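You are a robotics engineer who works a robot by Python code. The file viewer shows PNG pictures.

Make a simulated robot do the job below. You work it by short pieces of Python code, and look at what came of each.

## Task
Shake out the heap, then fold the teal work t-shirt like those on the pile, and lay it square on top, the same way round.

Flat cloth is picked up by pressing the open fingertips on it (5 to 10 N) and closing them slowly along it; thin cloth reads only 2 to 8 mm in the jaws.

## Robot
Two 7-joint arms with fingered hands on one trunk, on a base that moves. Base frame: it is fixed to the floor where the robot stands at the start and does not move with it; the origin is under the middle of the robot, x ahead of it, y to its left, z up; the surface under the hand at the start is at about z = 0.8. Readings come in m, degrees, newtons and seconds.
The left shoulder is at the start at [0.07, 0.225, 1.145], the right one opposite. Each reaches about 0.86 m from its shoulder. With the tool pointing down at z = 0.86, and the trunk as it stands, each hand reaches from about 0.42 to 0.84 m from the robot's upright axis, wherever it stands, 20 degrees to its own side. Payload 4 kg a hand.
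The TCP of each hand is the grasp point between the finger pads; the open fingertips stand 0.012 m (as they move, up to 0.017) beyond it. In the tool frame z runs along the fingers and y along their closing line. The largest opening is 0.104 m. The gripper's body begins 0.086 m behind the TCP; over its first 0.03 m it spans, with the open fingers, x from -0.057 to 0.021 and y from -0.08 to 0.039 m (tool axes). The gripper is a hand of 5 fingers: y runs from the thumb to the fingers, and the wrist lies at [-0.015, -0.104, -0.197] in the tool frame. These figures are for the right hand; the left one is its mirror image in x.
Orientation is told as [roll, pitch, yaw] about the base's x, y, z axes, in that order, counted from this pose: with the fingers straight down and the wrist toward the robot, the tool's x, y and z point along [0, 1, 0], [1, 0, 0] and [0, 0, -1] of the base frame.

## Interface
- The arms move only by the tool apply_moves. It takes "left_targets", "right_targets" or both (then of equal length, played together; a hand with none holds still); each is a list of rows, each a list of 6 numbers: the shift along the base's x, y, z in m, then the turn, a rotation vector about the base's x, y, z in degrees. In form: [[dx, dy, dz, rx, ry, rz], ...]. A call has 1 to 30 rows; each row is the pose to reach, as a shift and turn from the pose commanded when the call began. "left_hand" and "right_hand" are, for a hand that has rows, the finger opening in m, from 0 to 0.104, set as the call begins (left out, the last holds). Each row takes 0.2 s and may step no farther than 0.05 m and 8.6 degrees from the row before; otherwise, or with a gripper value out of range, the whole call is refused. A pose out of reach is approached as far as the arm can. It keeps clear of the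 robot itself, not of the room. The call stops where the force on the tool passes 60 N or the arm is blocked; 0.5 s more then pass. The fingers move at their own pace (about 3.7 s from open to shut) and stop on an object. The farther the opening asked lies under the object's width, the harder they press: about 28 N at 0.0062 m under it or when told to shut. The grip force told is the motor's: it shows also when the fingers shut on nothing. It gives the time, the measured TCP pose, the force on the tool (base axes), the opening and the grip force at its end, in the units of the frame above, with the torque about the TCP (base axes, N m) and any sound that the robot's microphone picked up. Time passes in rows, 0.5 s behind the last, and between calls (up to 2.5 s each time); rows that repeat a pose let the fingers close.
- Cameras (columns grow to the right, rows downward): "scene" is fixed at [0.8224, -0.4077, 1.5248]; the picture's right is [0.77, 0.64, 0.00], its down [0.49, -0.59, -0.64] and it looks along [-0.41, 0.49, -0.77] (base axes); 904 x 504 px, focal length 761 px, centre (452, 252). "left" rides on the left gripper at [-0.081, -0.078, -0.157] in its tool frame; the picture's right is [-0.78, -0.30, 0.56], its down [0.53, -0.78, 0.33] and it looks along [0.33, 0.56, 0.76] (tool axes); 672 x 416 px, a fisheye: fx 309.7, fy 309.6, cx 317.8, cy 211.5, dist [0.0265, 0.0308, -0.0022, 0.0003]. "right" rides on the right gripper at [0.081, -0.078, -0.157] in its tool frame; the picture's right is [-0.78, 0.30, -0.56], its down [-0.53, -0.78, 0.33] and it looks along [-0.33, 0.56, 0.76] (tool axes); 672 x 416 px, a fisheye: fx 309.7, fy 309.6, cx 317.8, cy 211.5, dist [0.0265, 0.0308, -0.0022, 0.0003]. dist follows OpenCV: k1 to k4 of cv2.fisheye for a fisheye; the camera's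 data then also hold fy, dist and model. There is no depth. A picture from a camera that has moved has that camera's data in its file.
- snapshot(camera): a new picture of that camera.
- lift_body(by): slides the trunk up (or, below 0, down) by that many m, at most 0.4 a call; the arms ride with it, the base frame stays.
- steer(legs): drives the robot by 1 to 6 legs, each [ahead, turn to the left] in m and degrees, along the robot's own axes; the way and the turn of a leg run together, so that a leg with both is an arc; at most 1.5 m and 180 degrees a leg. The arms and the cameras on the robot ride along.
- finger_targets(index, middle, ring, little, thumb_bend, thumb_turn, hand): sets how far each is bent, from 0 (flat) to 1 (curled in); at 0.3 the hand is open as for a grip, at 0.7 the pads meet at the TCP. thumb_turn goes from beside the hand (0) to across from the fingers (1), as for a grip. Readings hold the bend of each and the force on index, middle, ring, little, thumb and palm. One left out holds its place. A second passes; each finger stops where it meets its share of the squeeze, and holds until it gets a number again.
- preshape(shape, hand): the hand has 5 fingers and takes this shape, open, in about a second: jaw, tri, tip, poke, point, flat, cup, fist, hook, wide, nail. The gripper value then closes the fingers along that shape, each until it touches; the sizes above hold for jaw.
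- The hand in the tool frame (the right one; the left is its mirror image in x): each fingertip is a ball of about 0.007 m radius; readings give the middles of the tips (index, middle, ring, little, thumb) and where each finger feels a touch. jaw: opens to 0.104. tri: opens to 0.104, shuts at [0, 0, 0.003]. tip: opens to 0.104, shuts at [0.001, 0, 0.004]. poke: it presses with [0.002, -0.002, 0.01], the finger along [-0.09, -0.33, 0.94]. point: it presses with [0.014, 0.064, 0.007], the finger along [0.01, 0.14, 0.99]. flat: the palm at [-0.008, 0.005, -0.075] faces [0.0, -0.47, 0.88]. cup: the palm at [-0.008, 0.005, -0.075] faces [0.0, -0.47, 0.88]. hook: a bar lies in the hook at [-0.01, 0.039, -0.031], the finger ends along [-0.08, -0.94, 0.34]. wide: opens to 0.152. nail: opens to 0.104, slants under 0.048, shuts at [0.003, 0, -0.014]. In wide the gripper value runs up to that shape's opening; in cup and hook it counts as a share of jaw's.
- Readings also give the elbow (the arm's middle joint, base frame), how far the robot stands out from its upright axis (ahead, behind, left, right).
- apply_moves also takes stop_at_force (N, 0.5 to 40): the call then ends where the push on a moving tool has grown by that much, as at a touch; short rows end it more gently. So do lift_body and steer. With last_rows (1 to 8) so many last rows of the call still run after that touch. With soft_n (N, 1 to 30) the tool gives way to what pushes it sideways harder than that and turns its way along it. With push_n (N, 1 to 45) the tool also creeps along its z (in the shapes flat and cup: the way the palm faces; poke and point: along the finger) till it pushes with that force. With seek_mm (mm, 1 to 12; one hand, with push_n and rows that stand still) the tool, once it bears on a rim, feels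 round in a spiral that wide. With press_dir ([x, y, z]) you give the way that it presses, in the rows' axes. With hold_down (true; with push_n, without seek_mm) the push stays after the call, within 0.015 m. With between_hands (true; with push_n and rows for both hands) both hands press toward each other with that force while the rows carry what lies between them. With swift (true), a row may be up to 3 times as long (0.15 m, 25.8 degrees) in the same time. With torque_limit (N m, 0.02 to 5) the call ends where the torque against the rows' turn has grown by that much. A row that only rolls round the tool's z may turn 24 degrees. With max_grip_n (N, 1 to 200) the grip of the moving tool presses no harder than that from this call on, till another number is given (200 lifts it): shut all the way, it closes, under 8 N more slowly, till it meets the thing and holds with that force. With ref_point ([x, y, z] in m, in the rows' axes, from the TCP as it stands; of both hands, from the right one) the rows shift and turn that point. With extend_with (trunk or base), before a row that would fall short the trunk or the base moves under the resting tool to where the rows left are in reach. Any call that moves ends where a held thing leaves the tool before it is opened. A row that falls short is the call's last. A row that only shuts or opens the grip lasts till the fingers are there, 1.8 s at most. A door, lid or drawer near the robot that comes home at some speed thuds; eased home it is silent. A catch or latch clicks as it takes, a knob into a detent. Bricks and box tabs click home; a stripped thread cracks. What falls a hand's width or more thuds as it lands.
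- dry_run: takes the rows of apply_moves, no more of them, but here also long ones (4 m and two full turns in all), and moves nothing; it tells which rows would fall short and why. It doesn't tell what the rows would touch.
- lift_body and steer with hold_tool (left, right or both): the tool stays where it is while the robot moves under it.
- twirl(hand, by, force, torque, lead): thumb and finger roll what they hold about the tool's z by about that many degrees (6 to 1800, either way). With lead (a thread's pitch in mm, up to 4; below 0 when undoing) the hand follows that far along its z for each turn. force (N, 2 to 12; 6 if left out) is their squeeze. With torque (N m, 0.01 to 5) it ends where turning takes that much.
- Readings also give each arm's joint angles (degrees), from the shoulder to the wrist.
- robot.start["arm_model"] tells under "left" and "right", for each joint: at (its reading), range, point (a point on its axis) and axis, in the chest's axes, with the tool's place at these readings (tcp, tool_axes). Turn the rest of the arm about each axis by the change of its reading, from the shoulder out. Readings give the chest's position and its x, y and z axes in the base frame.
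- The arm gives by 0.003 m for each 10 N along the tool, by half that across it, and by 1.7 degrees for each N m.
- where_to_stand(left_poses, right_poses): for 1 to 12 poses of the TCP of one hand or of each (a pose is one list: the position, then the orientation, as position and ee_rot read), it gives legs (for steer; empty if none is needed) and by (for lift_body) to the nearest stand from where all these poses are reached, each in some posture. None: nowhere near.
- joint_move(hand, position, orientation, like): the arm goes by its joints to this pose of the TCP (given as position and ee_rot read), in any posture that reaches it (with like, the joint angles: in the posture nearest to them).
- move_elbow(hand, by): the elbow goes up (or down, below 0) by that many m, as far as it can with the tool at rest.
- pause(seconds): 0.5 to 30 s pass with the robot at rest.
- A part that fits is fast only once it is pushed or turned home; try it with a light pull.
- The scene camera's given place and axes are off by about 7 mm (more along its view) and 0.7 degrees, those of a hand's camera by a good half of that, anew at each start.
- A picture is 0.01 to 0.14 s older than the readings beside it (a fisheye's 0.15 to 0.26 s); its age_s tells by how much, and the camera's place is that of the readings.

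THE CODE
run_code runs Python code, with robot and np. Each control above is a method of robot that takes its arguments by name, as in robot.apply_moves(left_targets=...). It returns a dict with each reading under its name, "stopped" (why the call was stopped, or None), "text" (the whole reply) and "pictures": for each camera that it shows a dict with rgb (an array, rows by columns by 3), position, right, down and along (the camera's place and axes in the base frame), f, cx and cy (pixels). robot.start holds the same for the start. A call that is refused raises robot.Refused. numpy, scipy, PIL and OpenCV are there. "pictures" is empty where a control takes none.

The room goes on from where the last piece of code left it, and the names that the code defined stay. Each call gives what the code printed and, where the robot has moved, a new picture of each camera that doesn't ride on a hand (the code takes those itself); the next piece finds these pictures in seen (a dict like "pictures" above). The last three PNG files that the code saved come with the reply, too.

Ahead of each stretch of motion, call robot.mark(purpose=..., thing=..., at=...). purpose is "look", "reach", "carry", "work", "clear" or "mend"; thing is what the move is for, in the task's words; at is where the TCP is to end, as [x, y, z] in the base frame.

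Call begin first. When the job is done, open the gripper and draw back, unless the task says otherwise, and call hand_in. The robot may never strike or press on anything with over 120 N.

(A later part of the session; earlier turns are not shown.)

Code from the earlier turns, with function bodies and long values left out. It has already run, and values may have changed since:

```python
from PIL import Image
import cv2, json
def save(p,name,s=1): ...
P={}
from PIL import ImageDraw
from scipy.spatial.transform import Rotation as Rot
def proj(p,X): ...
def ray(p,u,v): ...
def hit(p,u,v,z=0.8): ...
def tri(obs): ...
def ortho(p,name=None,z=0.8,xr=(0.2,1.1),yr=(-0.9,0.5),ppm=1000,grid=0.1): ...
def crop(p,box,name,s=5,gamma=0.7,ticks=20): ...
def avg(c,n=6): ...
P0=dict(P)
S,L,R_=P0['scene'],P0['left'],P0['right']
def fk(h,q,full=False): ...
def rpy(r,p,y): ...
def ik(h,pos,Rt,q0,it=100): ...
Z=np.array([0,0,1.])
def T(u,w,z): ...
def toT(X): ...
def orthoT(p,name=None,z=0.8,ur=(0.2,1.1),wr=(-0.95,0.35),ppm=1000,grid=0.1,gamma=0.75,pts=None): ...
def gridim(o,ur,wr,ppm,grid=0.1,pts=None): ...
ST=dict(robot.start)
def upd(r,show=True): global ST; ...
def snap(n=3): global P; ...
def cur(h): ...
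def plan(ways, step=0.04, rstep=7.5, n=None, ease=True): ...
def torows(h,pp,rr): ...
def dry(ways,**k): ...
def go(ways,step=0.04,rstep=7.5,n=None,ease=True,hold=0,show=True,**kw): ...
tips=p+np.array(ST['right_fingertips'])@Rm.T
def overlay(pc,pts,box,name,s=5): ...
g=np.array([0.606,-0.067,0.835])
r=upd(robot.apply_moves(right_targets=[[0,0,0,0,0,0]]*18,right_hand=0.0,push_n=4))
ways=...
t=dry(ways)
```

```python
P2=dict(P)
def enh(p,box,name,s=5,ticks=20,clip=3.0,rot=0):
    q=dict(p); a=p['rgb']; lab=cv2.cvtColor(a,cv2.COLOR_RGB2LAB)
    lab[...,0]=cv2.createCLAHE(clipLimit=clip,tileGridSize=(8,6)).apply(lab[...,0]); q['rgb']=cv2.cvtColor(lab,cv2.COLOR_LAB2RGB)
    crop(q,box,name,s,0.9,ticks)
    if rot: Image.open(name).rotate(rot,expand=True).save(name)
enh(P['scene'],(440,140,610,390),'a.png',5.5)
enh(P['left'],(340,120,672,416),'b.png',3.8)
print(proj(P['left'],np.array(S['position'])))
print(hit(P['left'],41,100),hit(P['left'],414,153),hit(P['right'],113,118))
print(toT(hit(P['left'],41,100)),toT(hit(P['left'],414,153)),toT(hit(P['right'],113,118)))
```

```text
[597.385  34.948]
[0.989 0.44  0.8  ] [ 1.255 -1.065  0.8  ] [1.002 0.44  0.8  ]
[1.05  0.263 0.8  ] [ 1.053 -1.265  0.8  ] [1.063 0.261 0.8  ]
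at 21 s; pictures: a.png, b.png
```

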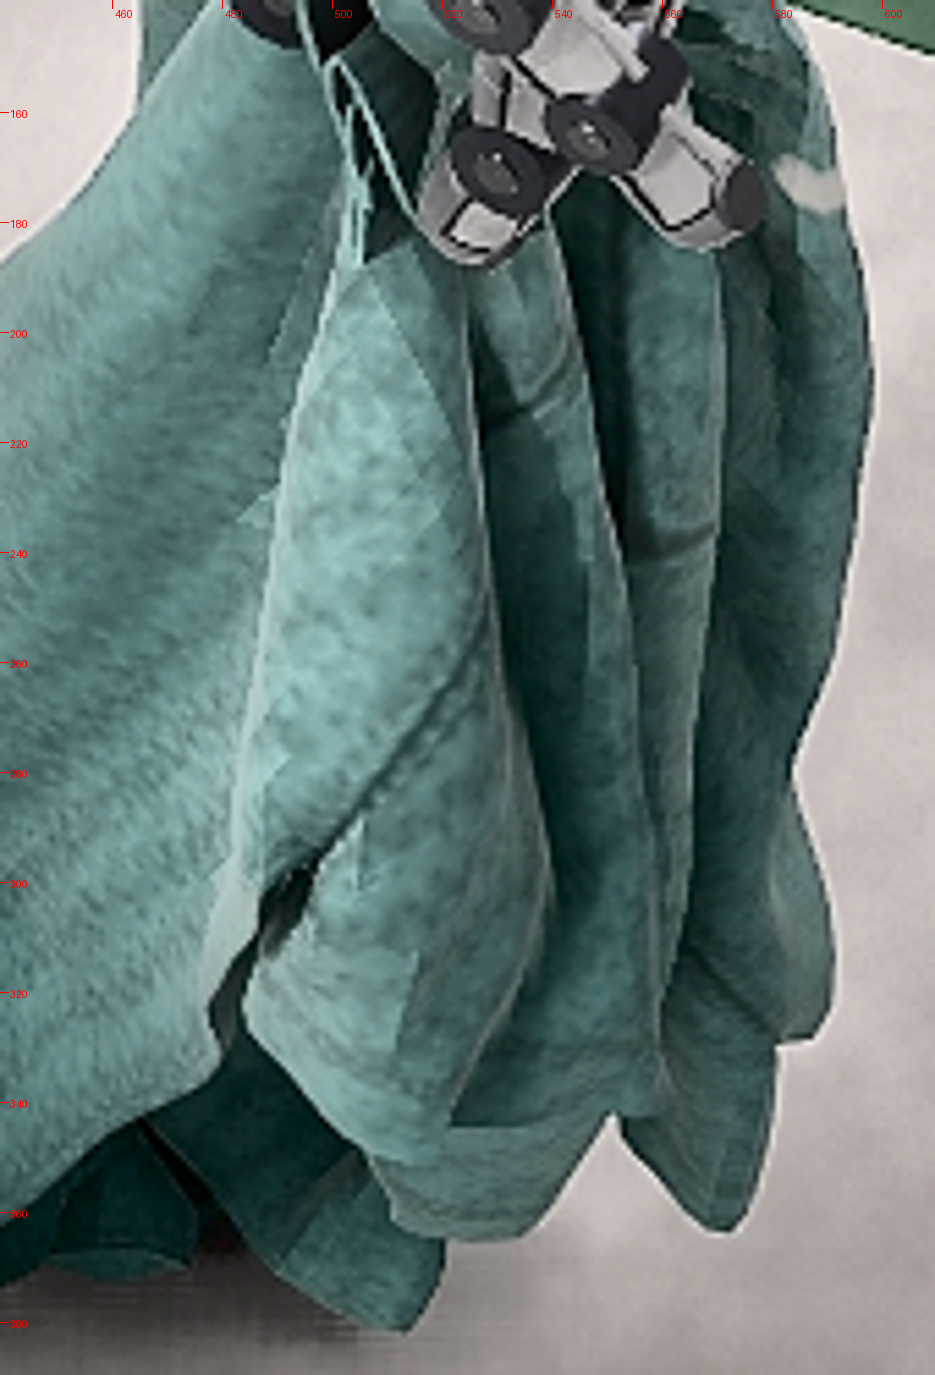

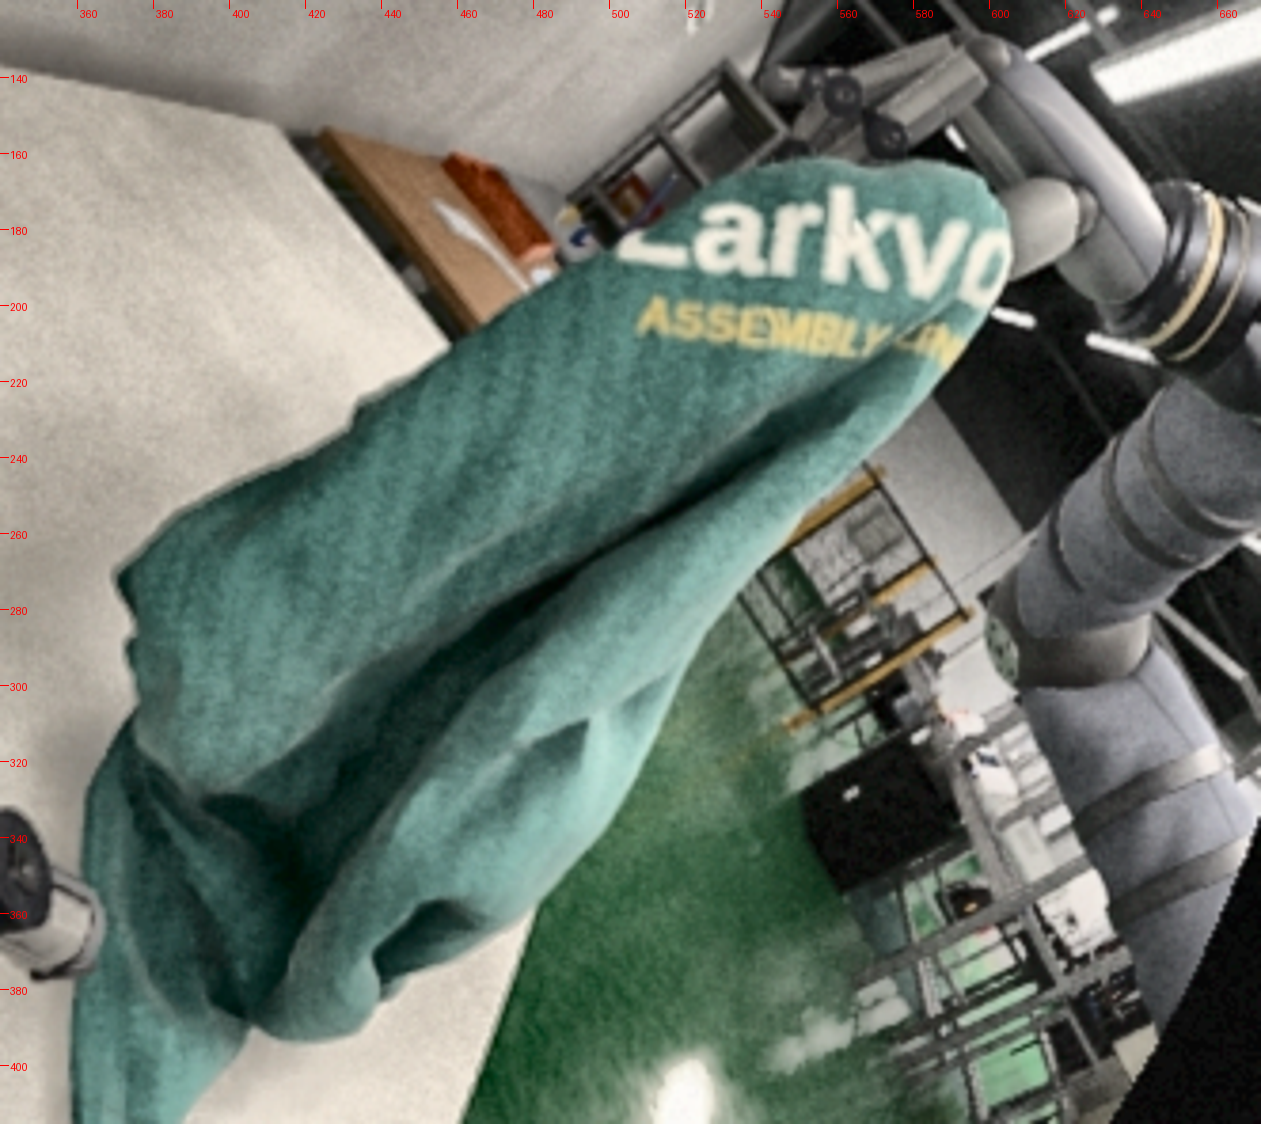

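```python
def tipsof(st,h): return np.array(st[h+'_position'])+np.array(st[h+'_fingertips'])@rpy(*st[h+'_ee_rot']).T
ST2=dict(ST)
overlay(P0['scene'],tipsof(robot.start,'left'),(480,40,650,150),'t1.png',5)
overlay(P0['scene'],tipsof(robot.start,'right'),(210,400,380,504),'t2.png',5)
overlay(P2['scene'],tipsof(ST2,'left'),(630,55,800,165),'t3.png',5)
overlay(P2['scene'],tipsof(ST2,'right'),(450,90,620,200),'t4.png',5)
im=Image.new('RGB',(1700,1100))
for i in range(4): im.paste(Image.open('t%d.png'%(i+1)),((i%2)*850,(i//2)*550))
im.save('a.png')
import os
for i in range(4): os.remove('t%d.png'%(i+1))
```

```text
at 21 s; pictures: a.png
```

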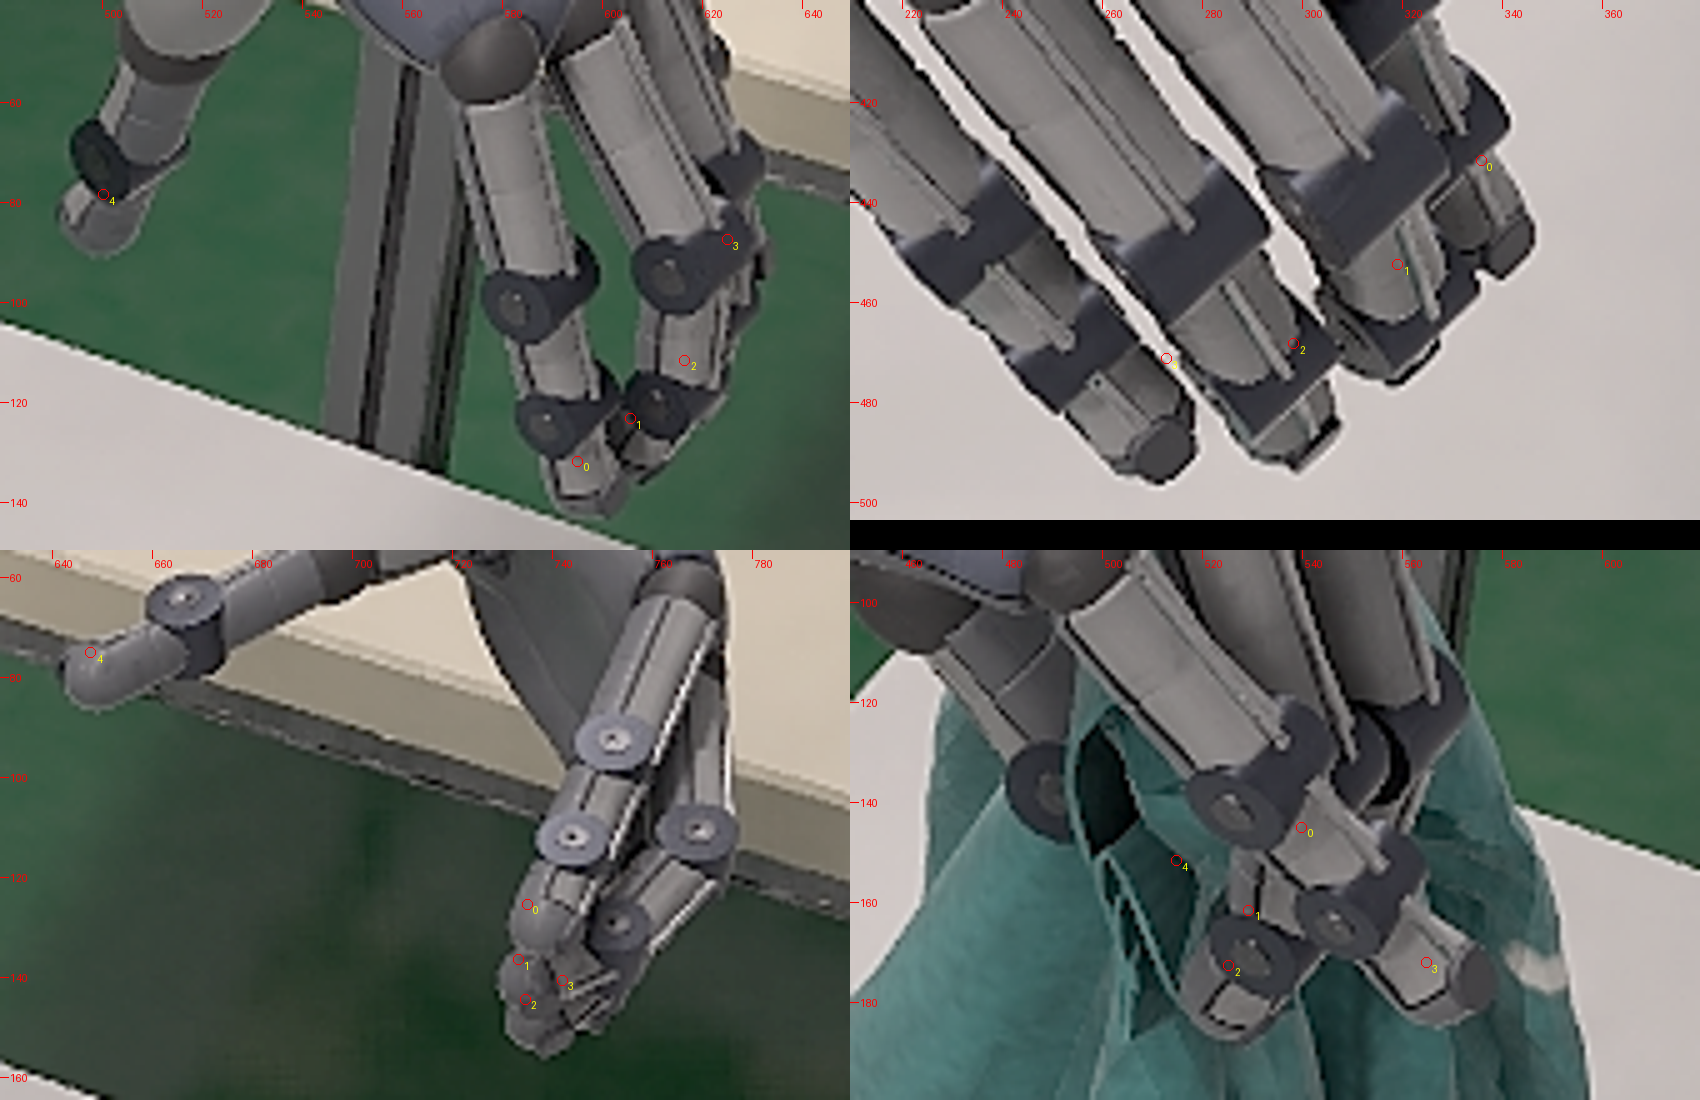

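```python
from scipy.optimize import least_squares
tl0,tr0=tipsof(robot.start,'left'),tipsof(robot.start,'right'); tl2,tr2=tipsof(ST2,'left'),tipsof(ST2,'right')
thumbG=np.array([0.6064,-0.067,0.8111])+rpy(-0.1,-0.2,15.1)@np.array([-0.0002,-0.0599,0.0011])
CAL=[(tl0[4],500,83.5),(tl0[0],596,135.5),(tr0[3],268,486),(tr0[2],296,483),(tl2[4],649.5,79.5),(tl2[0],736.5,128),(tr2[3],567,176),(tr2[2],525.5,179),(tips[4],445,334),(thumbG,450,385)]
SRAW={k:v for k,v in robot.snapshot(camera='scene')['pictures']['scene'].items() if k!='rgb'}
def adj(p,x):
    q=dict(p); Rm=Rot.from_rotvec(x[3:]).as_matrix(); q['position']=np.array(p['position'])+x[:3]
    for k in('right','down','along'): q[k]=Rm@np.array(p[k])
    return q
def res(x):
    q=adj(SRAW,x); return np.r_[np.concatenate([(proj(q,X)-[u,v])/1.2 for X,u,v in CAL]),x[:3]/0.006,x[3:]/0.01]
sol=least_squares(res,np.zeros(6)); XS=sol.x; print(XS[:3],np.degrees(XS[3:]),sol.fun[:-6].reshape(-1,2)*1.2)
def snap(n=3):
    global P
    P={c:avg(c,n) for c in ('left','right','scene')}; P['scene']=adj(P['scene'],XS)
    return P
S2=adj(P2['scene'],XS)
for uv in [(469.5,100.5),(108,503),(903,253.5)]: print(toT(hit(S2,*uv)))
for z in (1.08,1.04,1.0,0.96): print(z,hit(S2,566,237,z),hit(S2,541,208,z))
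for z in (0.9,0.86,0.82): print(z,hit(S2,572,363,z),hit(S2,533,363,z),hit(S2,588,327,z))
print(tri([(S2,590,322),(P2['left'],371,272)]))
```

```text
[-0.005  0.006 -0.009] [ 0.29   0.438 -0.308] [[-0.787 -0.454]
 [-0.062  0.915]
 [ 0.623  0.204]
 [-1.034 -0.348]
 [-1.327 -0.436]
 [ 0.803  1.266]
 [-0.391  1.074]
 [ 0.481 -1.021]
 [ 0.724 -0.54 ]
 [ 1.061 -0.852]]
[0.307 0.262 0.8  ]
[ 0.301 -0.449  0.8  ]
[0.915 0.264 0.8  ]
1.08 [ 0.637 -0.05   1.08 ] [ 0.604 -0.037  1.08 ]
1.04 [ 0.62  -0.018  1.04 ] [ 0.585 -0.003  1.04 ]
1.0 [0.604 0.015 1.   ] [0.565 0.03  1.   ]
0.96 [0.587 0.047 0.96 ] [0.546 0.064 0.96 ]
0.9 [ 0.656 -0.033  0.9  ] [ 0.628 -0.057  0.9  ] [0.645 0.011 0.9  ]
0.86 [ 0.646 -0.009  0.86 ] [ 0.616 -0.034  0.86 ] [0.634 0.038 0.86 ]
0.82 [0.636 0.015 0.82 ] [ 0.603 -0.012  0.82 ] [0.623 0.065 0.82 ]
(array([0.637, 0.027, 0.885]), [0.0023528901787028436, 0.0023528901787028514])
at 21 s; pictures: none, as the robot has not moved
```

```python
TH=np.radians(10.2)
U=np.array([np.cos(TH),np.sin(TH),0]); W=np.array([-np.sin(TH),np.cos(TH),0])
def Rz(a): return Rot.from_euler('z',a,degrees=True).as_matrix()
def Rax(ax,a): return Rot.from_rotvec(np.array(ax,float)/np.linalg.norm(ax)*np.radians(a)).as_matrix()
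for cz in (1.265,1.395):
  for pos in ([0.55,-0.08,1.40],[0.50,-0.05,1.40],[0.62,-0.08,1.40]):
    for yaw in (90,110,125):
        out=[]
        for roll,pitch in ((0,-25),(-25,-25),(-40,-25),(-40,0)):
            q,e=ik('right',np.array(pos)-[0,0,cz],Rz(yaw)@rpy(roll,pitch,0),ST['right_joint angles'],200)
            out.append('%.3f %s'%(e,q.round().astype(int)[4:]))
        print(cz,pos,yaw,out)
```

```text
1.265 [0.55, -0.08, 1.4] 90 ['0.000 [123 -89 -37]', '0.000 [112 -67 -37]', '0.000 [101 -54 -33]', '0.000 [ 97 -77 -39]']
1.265 [0.55, -0.08, 1.4] 110 ['0.000 [ 129 -108  -57]', '0.000 [125 -82 -59]', '0.000 [122 -66 -61]', '0.000 [111 -80 -64]']
1.265 [0.55, -0.08, 1.4] 125 ['0.037 [ 162 -113  -75]', '0.000 [132 -97 -72]', '0.000 [131 -80 -76]', '0.000 [120 -88 -80]']
1.265 [0.5, -0.05, 1.4] 90 ['0.000 [123 -82 -28]', '0.000 [109 -64 -25]', '0.000 [ 95 -53 -19]', '0.000 [ 96 -78 -28]']
1.265 [0.5, -0.05, 1.4] 110 ['0.000 [132 -98 -45]', '0.000 [125 -76 -50]', '0.000 [120 -60 -51]', '0.000 [111 -78 -53]']
1.265 [0.5, -0.05, 1.4] 125 ['0.000 [ 136 -113  -57]', '0.000 [132 -88 -63]', '0.000 [131 -72 -67]', '0.000 [120 -83 -71]']
1.265 [0.62, -0.08, 1.4] 90 ['0.000 [120 -97 -54]', '0.000 [112 -70 -48]', '0.000 [103 -55 -45]', '0.000 [ 96 -75 -50]']
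1.265 [0.62, -0.08, 1.4] 110 ['0.034 [ 149 -113  -76]', '0.000 [123 -89 -72]', '0.000 [122 -71 -72]', '0.000 [110 -82 -76]']
1.265 [0.62, -0.08, 1.4] 125 ['0.071 [ 162 -113  -83]', '0.005 [ 125 -111  -95]', '0.000 [129 -89 -87]', '0.000 [117 -93 -93]']
1.395 [0.55, -0.08, 1.4] 90 ['0.000 [123 -77 -43]', '0.000 [111 -52 -42]', '0.000 [ 95 -35 -34]', '0.000 [ 89 -62 -34]']
1.395 [0.55, -0.08, 1.4] 110 ['0.000 [130 -97 -61]', '0.000 [127 -70 -67]', '0.000 [125 -52 -72]', '0.000 [108 -65 -65]']
1.395 [0.55, -0.08, 1.4] 125 ['0.000 [ 132 -113  -74]', '0.000 [132 -87 -79]', '0.000 [133 -70 -86]', '0.000 [119 -74 -85]']
1.395 [0.5, -0.05, 1.4] 90 ['0.000 [122 -70 -35]', '0.000 [104 -48 -29]', '0.000 [ 81 -36 -15]', '0.000 [ 85 -64 -22]']
1.395 [0.5, -0.05, 1.4] 110 ['0.000 [131 -88 -52]', '0.000 [125 -63 -58]', '0.000 [121 -44 -62]', '0.000 [105 -62 -54]']
1.395 [0.5, -0.05, 1.4] 125 ['0.000 [ 135 -103  -63]', '0.000 [132 -78 -72]', '0.000 [132 -61 -79]', '0.000 [117 -68 -75]']
1.395 [0.62, -0.08, 1.4] 90 ['0.000 [122 -84 -54]', '0.000 [113 -56 -53]', '0.000 [103 -37 -48]', '0.000 [ 91 -61 -46]']
1.395 [0.62, -0.08, 1.4] 110 ['0.000 [ 124 -111  -82]', '0.000 [125 -78 -76]', '0.000 [125 -59 -81]', '0.000 [109 -68 -76]']
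1.395 [0.62, -0.08, 1.4] 125 ['0.036 [ 162 -113  -93]', '0.000 [129 -96 -91]', '0.000 [131 -78 -94]', '0.000 [118 -79 -95]']
at 21 s; pictures: none, as the robot has not moved
```

```python
robot.mark(purpose='work',thing='teal t-shirt: lift it and turn a sleeve to the left hand',at=[0.53,-0.07,1.41])
upd(robot.lift_body(by=0.13),False)
ways={'right':[([0.53,-0.07,1.41],Rz(112)@rpy(-25,-25,0))],
      'left':[([0.57,0.19,1.10],rpy(-80,0,-25))]}
t=dry(ways)
if t.startswith('every'):
    go(ways,rstep=6,hold=3,left_hand=0.06)
    snap(); enh(P['scene'],(300,0,680,400),'a.png',3); save(P['left'],'b.png',2); save(P['right'],'c.png',2)
```

```text
13 rows: every row is in reach
left fingertips at the last pose, as now bent (base frame): [[0.62, 0.161, 1.107], [0.622, 0.163, 1.09], [0.626, 0.168, 1.074], [0.632, 0.189, 1.062], [0.515, 0.213, 1.101]]
right fingertips at the last pose, as now bent (base frame): [[0.525, -0.071, 1.405], [0.541, -0.069, 1.411], [0.554, -0.065, 1.42], [0.551, -0.035, 1.454], [0.536, -0.087, 1.4]]
t 27.5 stopped None
left [0.5694, 0.1895, 1.1007] [-80.2, 0.1, -25.1] F [1.5, 1.1, -1.2] w 0.0594 gf 0.0 q [ 48.  48. -46.  71. 143. -66.  -2.] ff [0.0, 0.1, 0.0, 0.0, 0.1, 0.0]
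right [0.5295, -0.0703, 1.4108] [-25.2, -25.3, 112.2] F [1.4, -0.1, -1.1] w 0.0013 gf 28.1 q [ 94.  31. -44.  76. 123. -83. -56.] ff [0.0, 0.0, 0.0, 0.0, 0.1, 0.1]
base [-0.0014, -0.0007, 0.1] chest [0.0006, 0.0, 1.2752]
['left_mean force: [1.57, 1.0, -1.29]', 'right_mean force: [1.36, -0.19, -2.09]', "left joints allow a turn about the tool's z of: [60.0, -120.0]", "right joints allow a turn about the tool's z of: [250.0, -60.0]"]
at 29 s; pictures: scene, a.png, b.png, c.png
```

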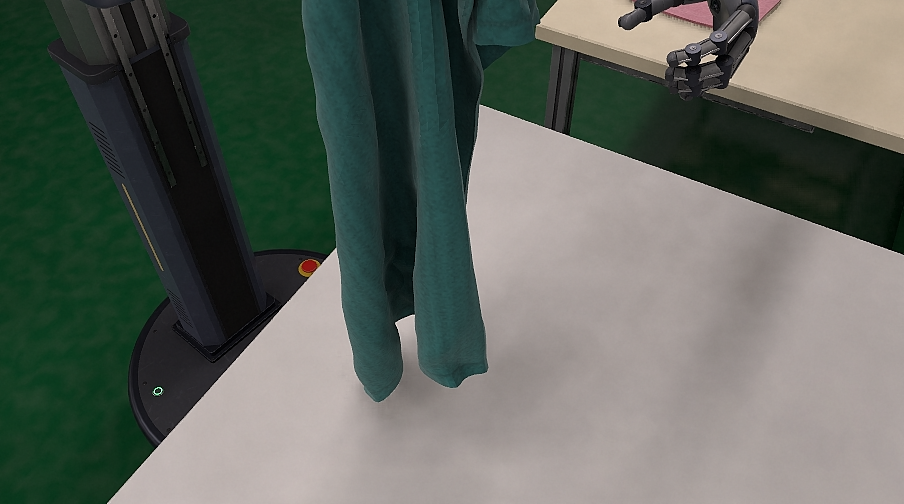

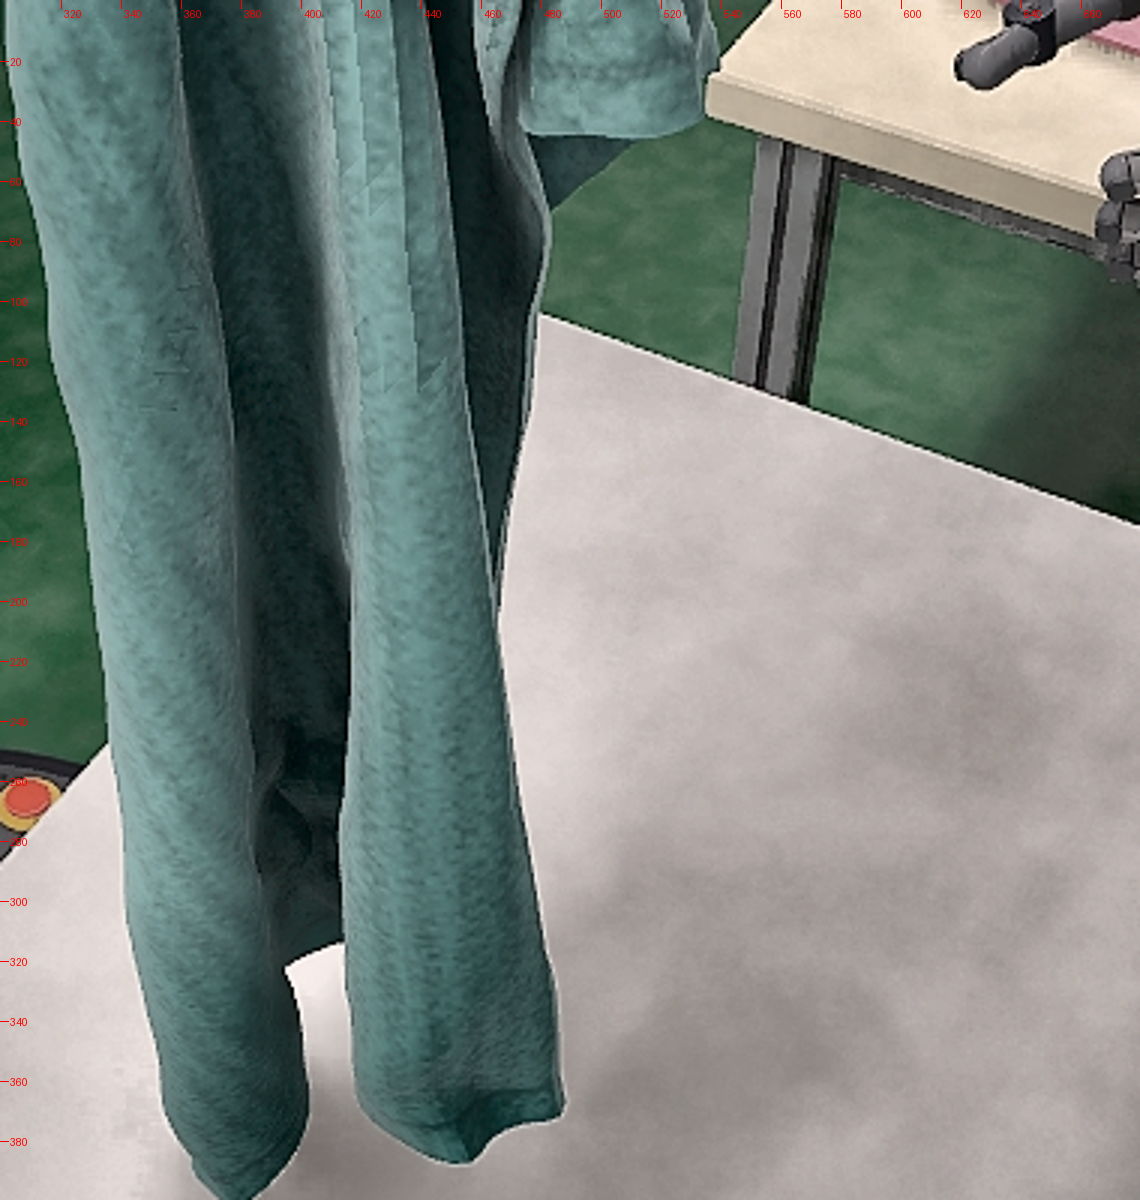

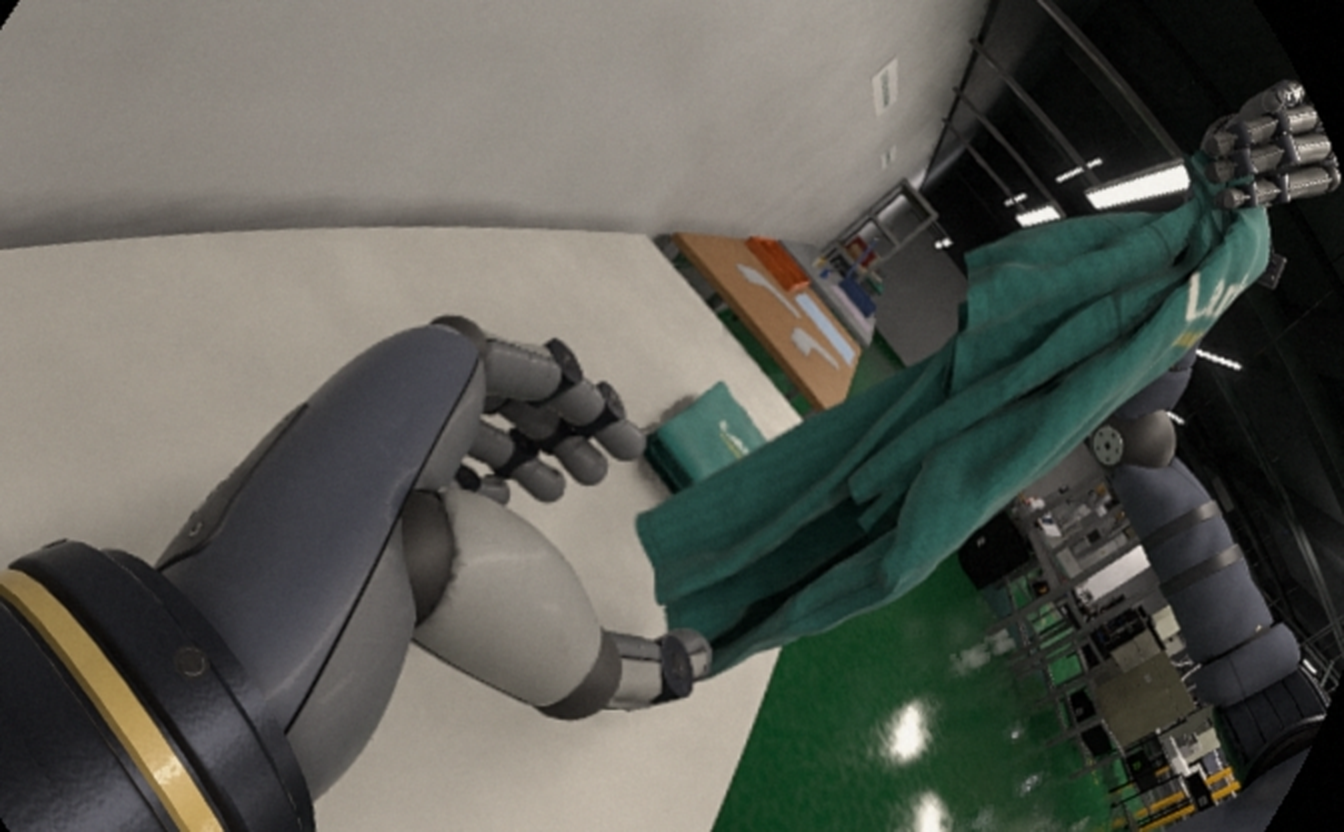

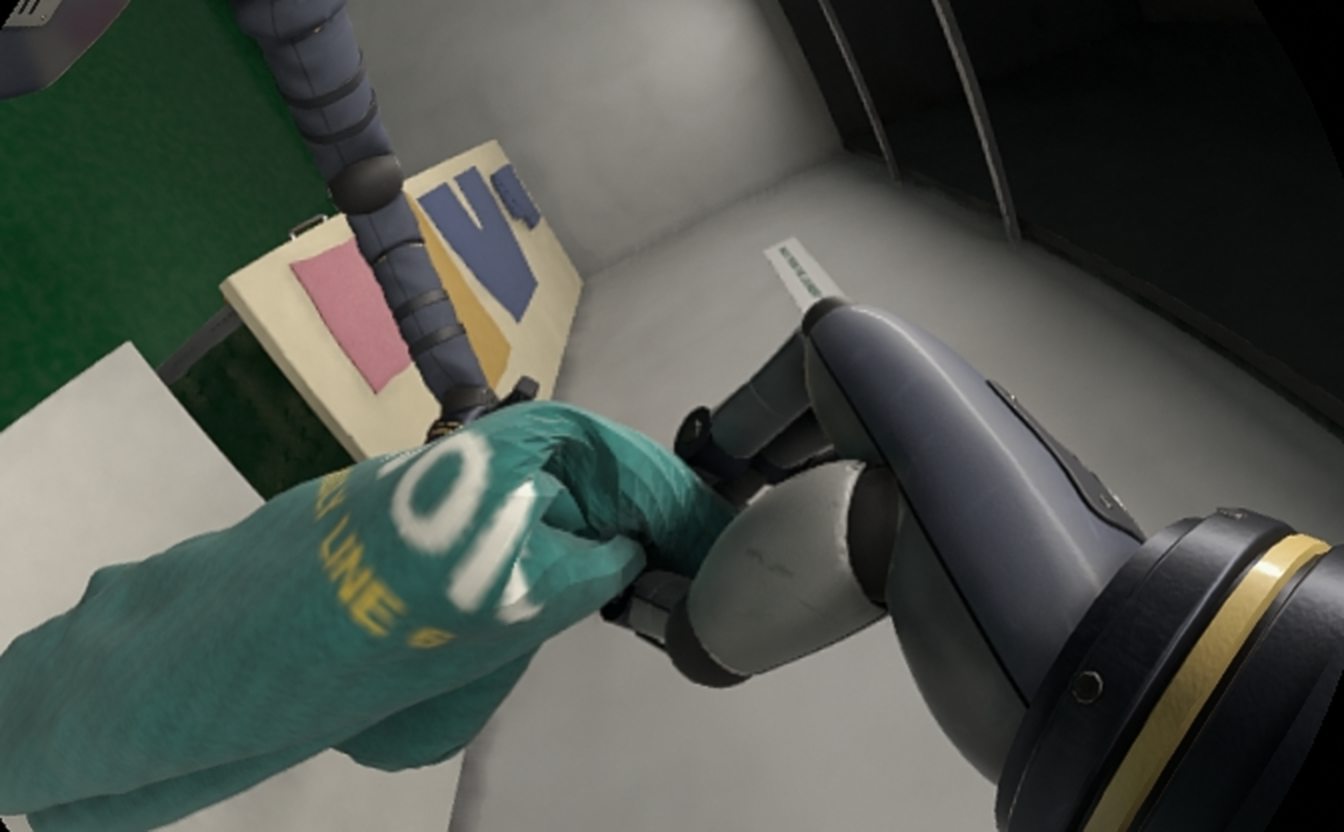

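```python
snap(8); P3=dict(P)
def virt(p,target,f=900,w=800,h=1200,up=Z):
    o=np.array(p['position']); al=np.array(target)-o; al/=np.linalg.norm(al)
    rt=np.cross(al,up); rt/=np.linalg.norm(rt); dn=np.cross(al,rt)
    uu,vv=np.meshgrid(np.arange(w),np.arange(h))
    X=o+al+((uu-w/2)/f)[...,None]*rt+((vv-h/2)/f)[...,None]*dn
    uv=proj(p,X).astype(np.float32)
    return dict(position=o,right=rt,down=dn,along=al,f=f,cx=w/2,cy=h/2,rgb=cv2.remap(p['rgb'],uv[...,0],uv[...,1],cv2.INTER_CUBIC))
def showv(v,name,clip=2.0,pts=None):
    h,w=v['rgb'].shape[:2]; enh(v,(0,0,w,h),name,1,100,clip)
    if pts is not None:
        im=Image.open(name); d=ImageDraw.Draw(im)
        for i,(x,y) in enumerate(proj(v,np.array(pts))):
            d.ellipse([x-5,y-5,x+5,y+5],outline=(255,0,0)); d.text((x+6,y),str(i),fill=(255,255,0))
        im.save(name)
VL=virt(P['left'],[0.52,-0.03,1.2],f=1700,w=900,h=1200); showv(VL,'a.png')
crop(P['scene'],(430,0,560,110),'b.png',7)
```

```text
at 29 s; pictures: a.png, b.png
```

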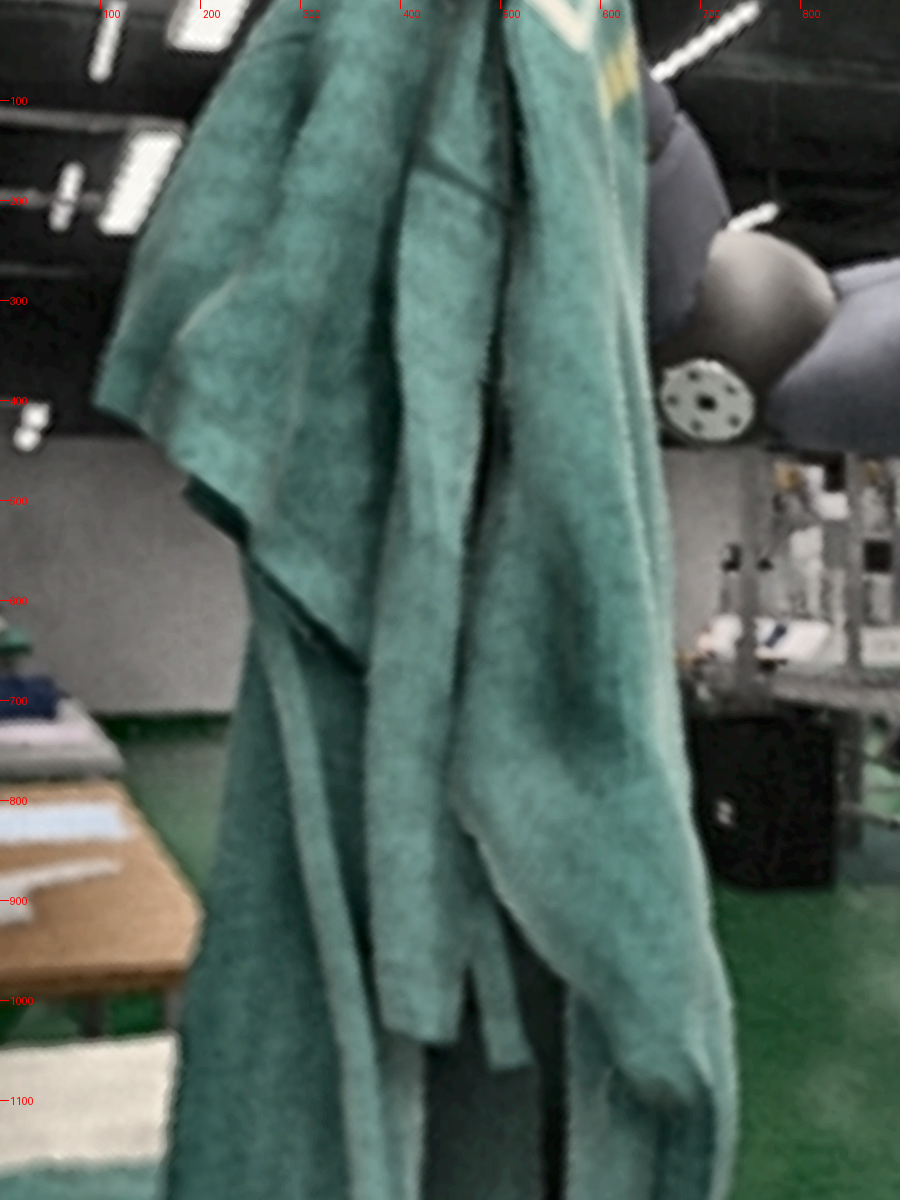

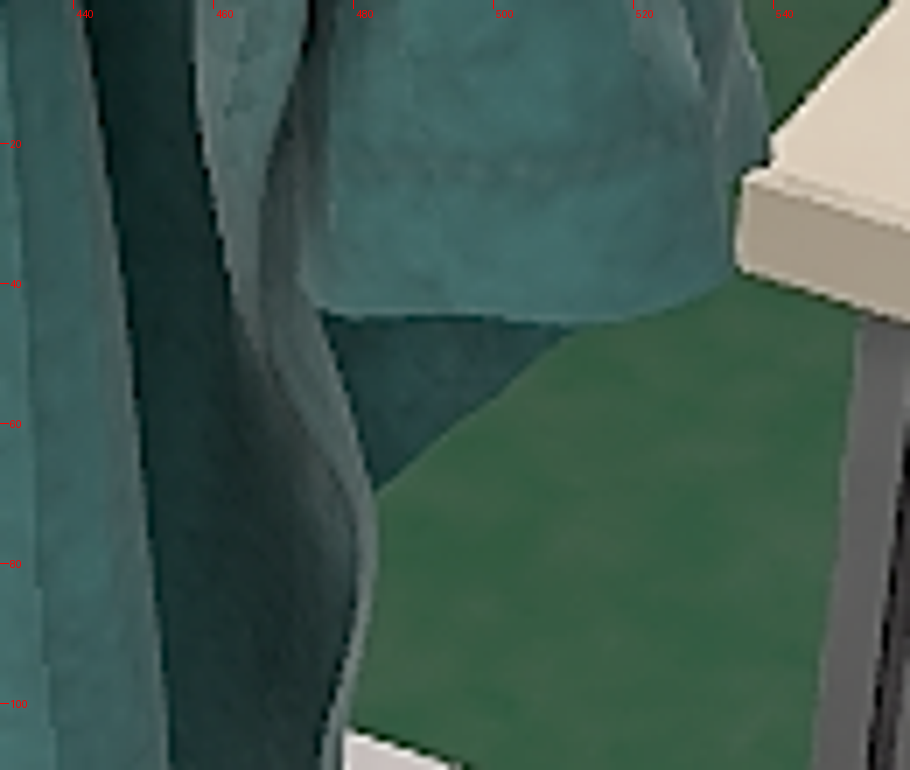

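```python
S3=P3['scene']; print(P3['left']['position'])
print('far cuff corner',tri([(VL,365,665),(S3,539,22)]), tri([(VL,100,410),(S3,505,45)]), tri([(VL,185,490),(S3,533,38)]))
for uv in [(390,1030),(455,1040),(515,1065),(372,800),(465,185),(440,500),(670,1100),(350,1100)]:
    d=ray(VL,*uv); o=VL['position']
    print(uv,[(np.round(o+d*t,3).tolist(),proj(S3,o+d*t).round().tolist()) for t in (0.36,0.40,0.44)])
```

```text
[0.559 0.35  1.207]
far cuff corner (array([0.543, 0.031, 1.189]), [0.00026913121595938875, 0.00026913121595937455]) (array([ 0.599, -0.087,  1.25 ]), [0.004894295842089705, 0.004894295842089684]) (array([ 0.58 , -0.033,  1.224]), [0.0006434294782492302, 0.0006434294782493549])
(390, 1030) [([0.536, 0.003, 1.112], [505.0, 115.0]), ([0.533, -0.035, 1.102], [473.0, 148.0]), ([0.531, -0.074, 1.091], [440.0, 181.0])]
(455, 1040) [([0.523, 0.005, 1.11], [493.0, 109.0]), ([0.519, -0.033, 1.1], [460.0, 141.0]), ([0.514, -0.072, 1.089], [426.0, 173.0])]
(515, 1065) [([0.511, 0.008, 1.106], [484.0, 106.0]), ([0.505, -0.03, 1.094], [450.0, 137.0]), ([0.5, -0.068, 1.083], [416.0, 168.0])]
(372, 800) [([0.539, -0.006, 1.158], [503.0, 76.0]), ([0.537, -0.046, 1.153], [469.0, 106.0]), ([0.534, -0.085, 1.148], [432.0, 137.0])]
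(465, 185) [([0.52, 0.001, 1.286], [496.0, -101.0]), ([0.516, -0.038, 1.295], [454.0, -95.0]), ([0.511, -0.077, 1.304], [406.0, -88.0])]
(440, 500) [([0.524, -0.008, 1.222], [490.0, -4.0]), ([0.521, -0.048, 1.223], [450.0, 16.0]), ([0.517, -0.088, 1.225], [407.0, 38.0])]
(670, 1100) [([0.48, 0.015, 1.1], [461.0, 93.0]), ([0.471, -0.022, 1.088], [426.0, 121.0]), ([0.463, -0.059, 1.076], [390.0, 149.0])]
(350, 1100) [([0.544, 0.007, 1.099], [514.0, 130.0]), ([0.542, -0.032, 1.087], [484.0, 164.0]), ([0.541, -0.07, 1.075], [453.0, 199.0])]
at 29 s; pictures: none, as the robot has not moved
```

```python
VL2=virt(P['left'],[0.53,-0.03,1.30],f=2200,w=1000,h=1300); showv(VL2,'a.png',3.0)
```

```text
at 29 s; pictures: a.png
```

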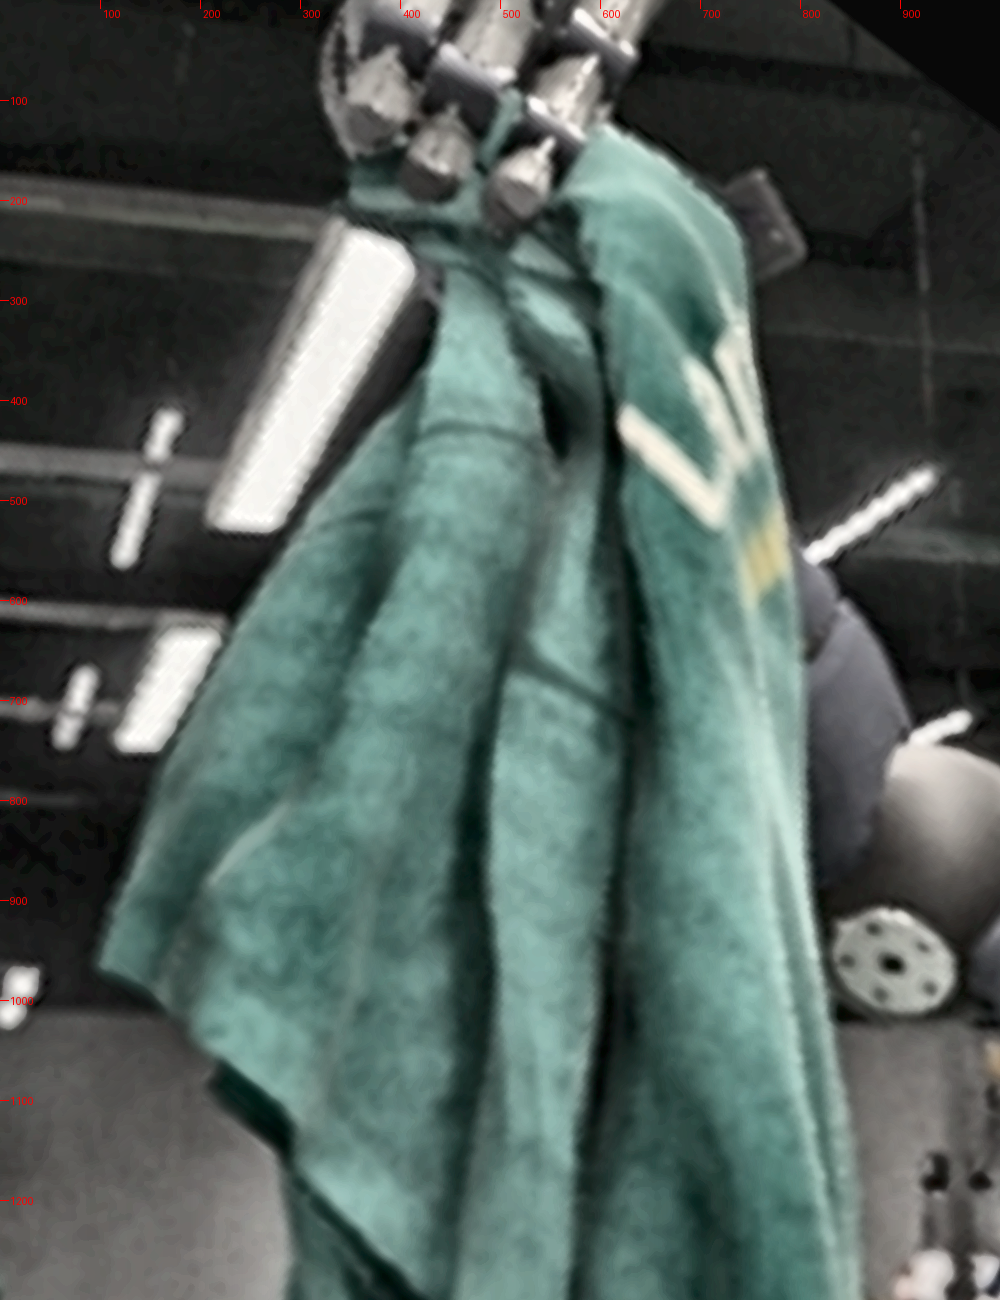

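```python
ways={'left':[([0.555,0.075,1.325],rpy(-78,0,-15))]}
t=dry(ways)
if t.startswith('every'):
    robot.mark(purpose='reach',thing='shoulder of the teal t-shirt',at=[0.535,-0.035,1.315])
    go(ways,step=0.035,hold=1,left_hand=0.045)
    snap(6); P4=dict(P)
    VM=virt(P['left'],[0.53,-0.03,1.29],f=1300,w=1000,h=1300); showv(VM,'a.png',3.0); save(P['left'],'b.png',2)
```

```text
8 rows: every row is in reach
left fingertips at the last pose, as now bent (base frame): [[0.589, 0.06, 1.331], [0.59, 0.064, 1.314], [0.593, 0.071, 1.299], [0.598, 0.085, 1.287], [0.517, 0.082, 1.325]]
t 31.3 stopped None
left [0.5555, 0.0753, 1.3257] [-77.9, -0.1, -14.8] F [1.0, 0.6, -3.4] w 0.0455 gf 0.1 q [ 76.  52. -57.  99. 122. -40.  47.] ff [0.0, 0.0, 0.0, 0.1, 0.0, 0.0]
right [0.5295, -0.0701, 1.4107] [-25.1, -25.3, 112.1] F [1.9, 1.2, -0.6] w 0.0013 gf 27.6 q [ 93.  31. -44.  76. 123. -83. -56.] ff [0.1, 0.0, 0.0, 0.0, 0.1, 0.1]
base [-0.0014, -0.0007, 0.1] chest [0.0004, 0.0003, 1.2759]
["left joints allow a turn about the tool's z of: [130.0, -130.0]"]
at 32 s; pictures: scene, a.png, b.png
```

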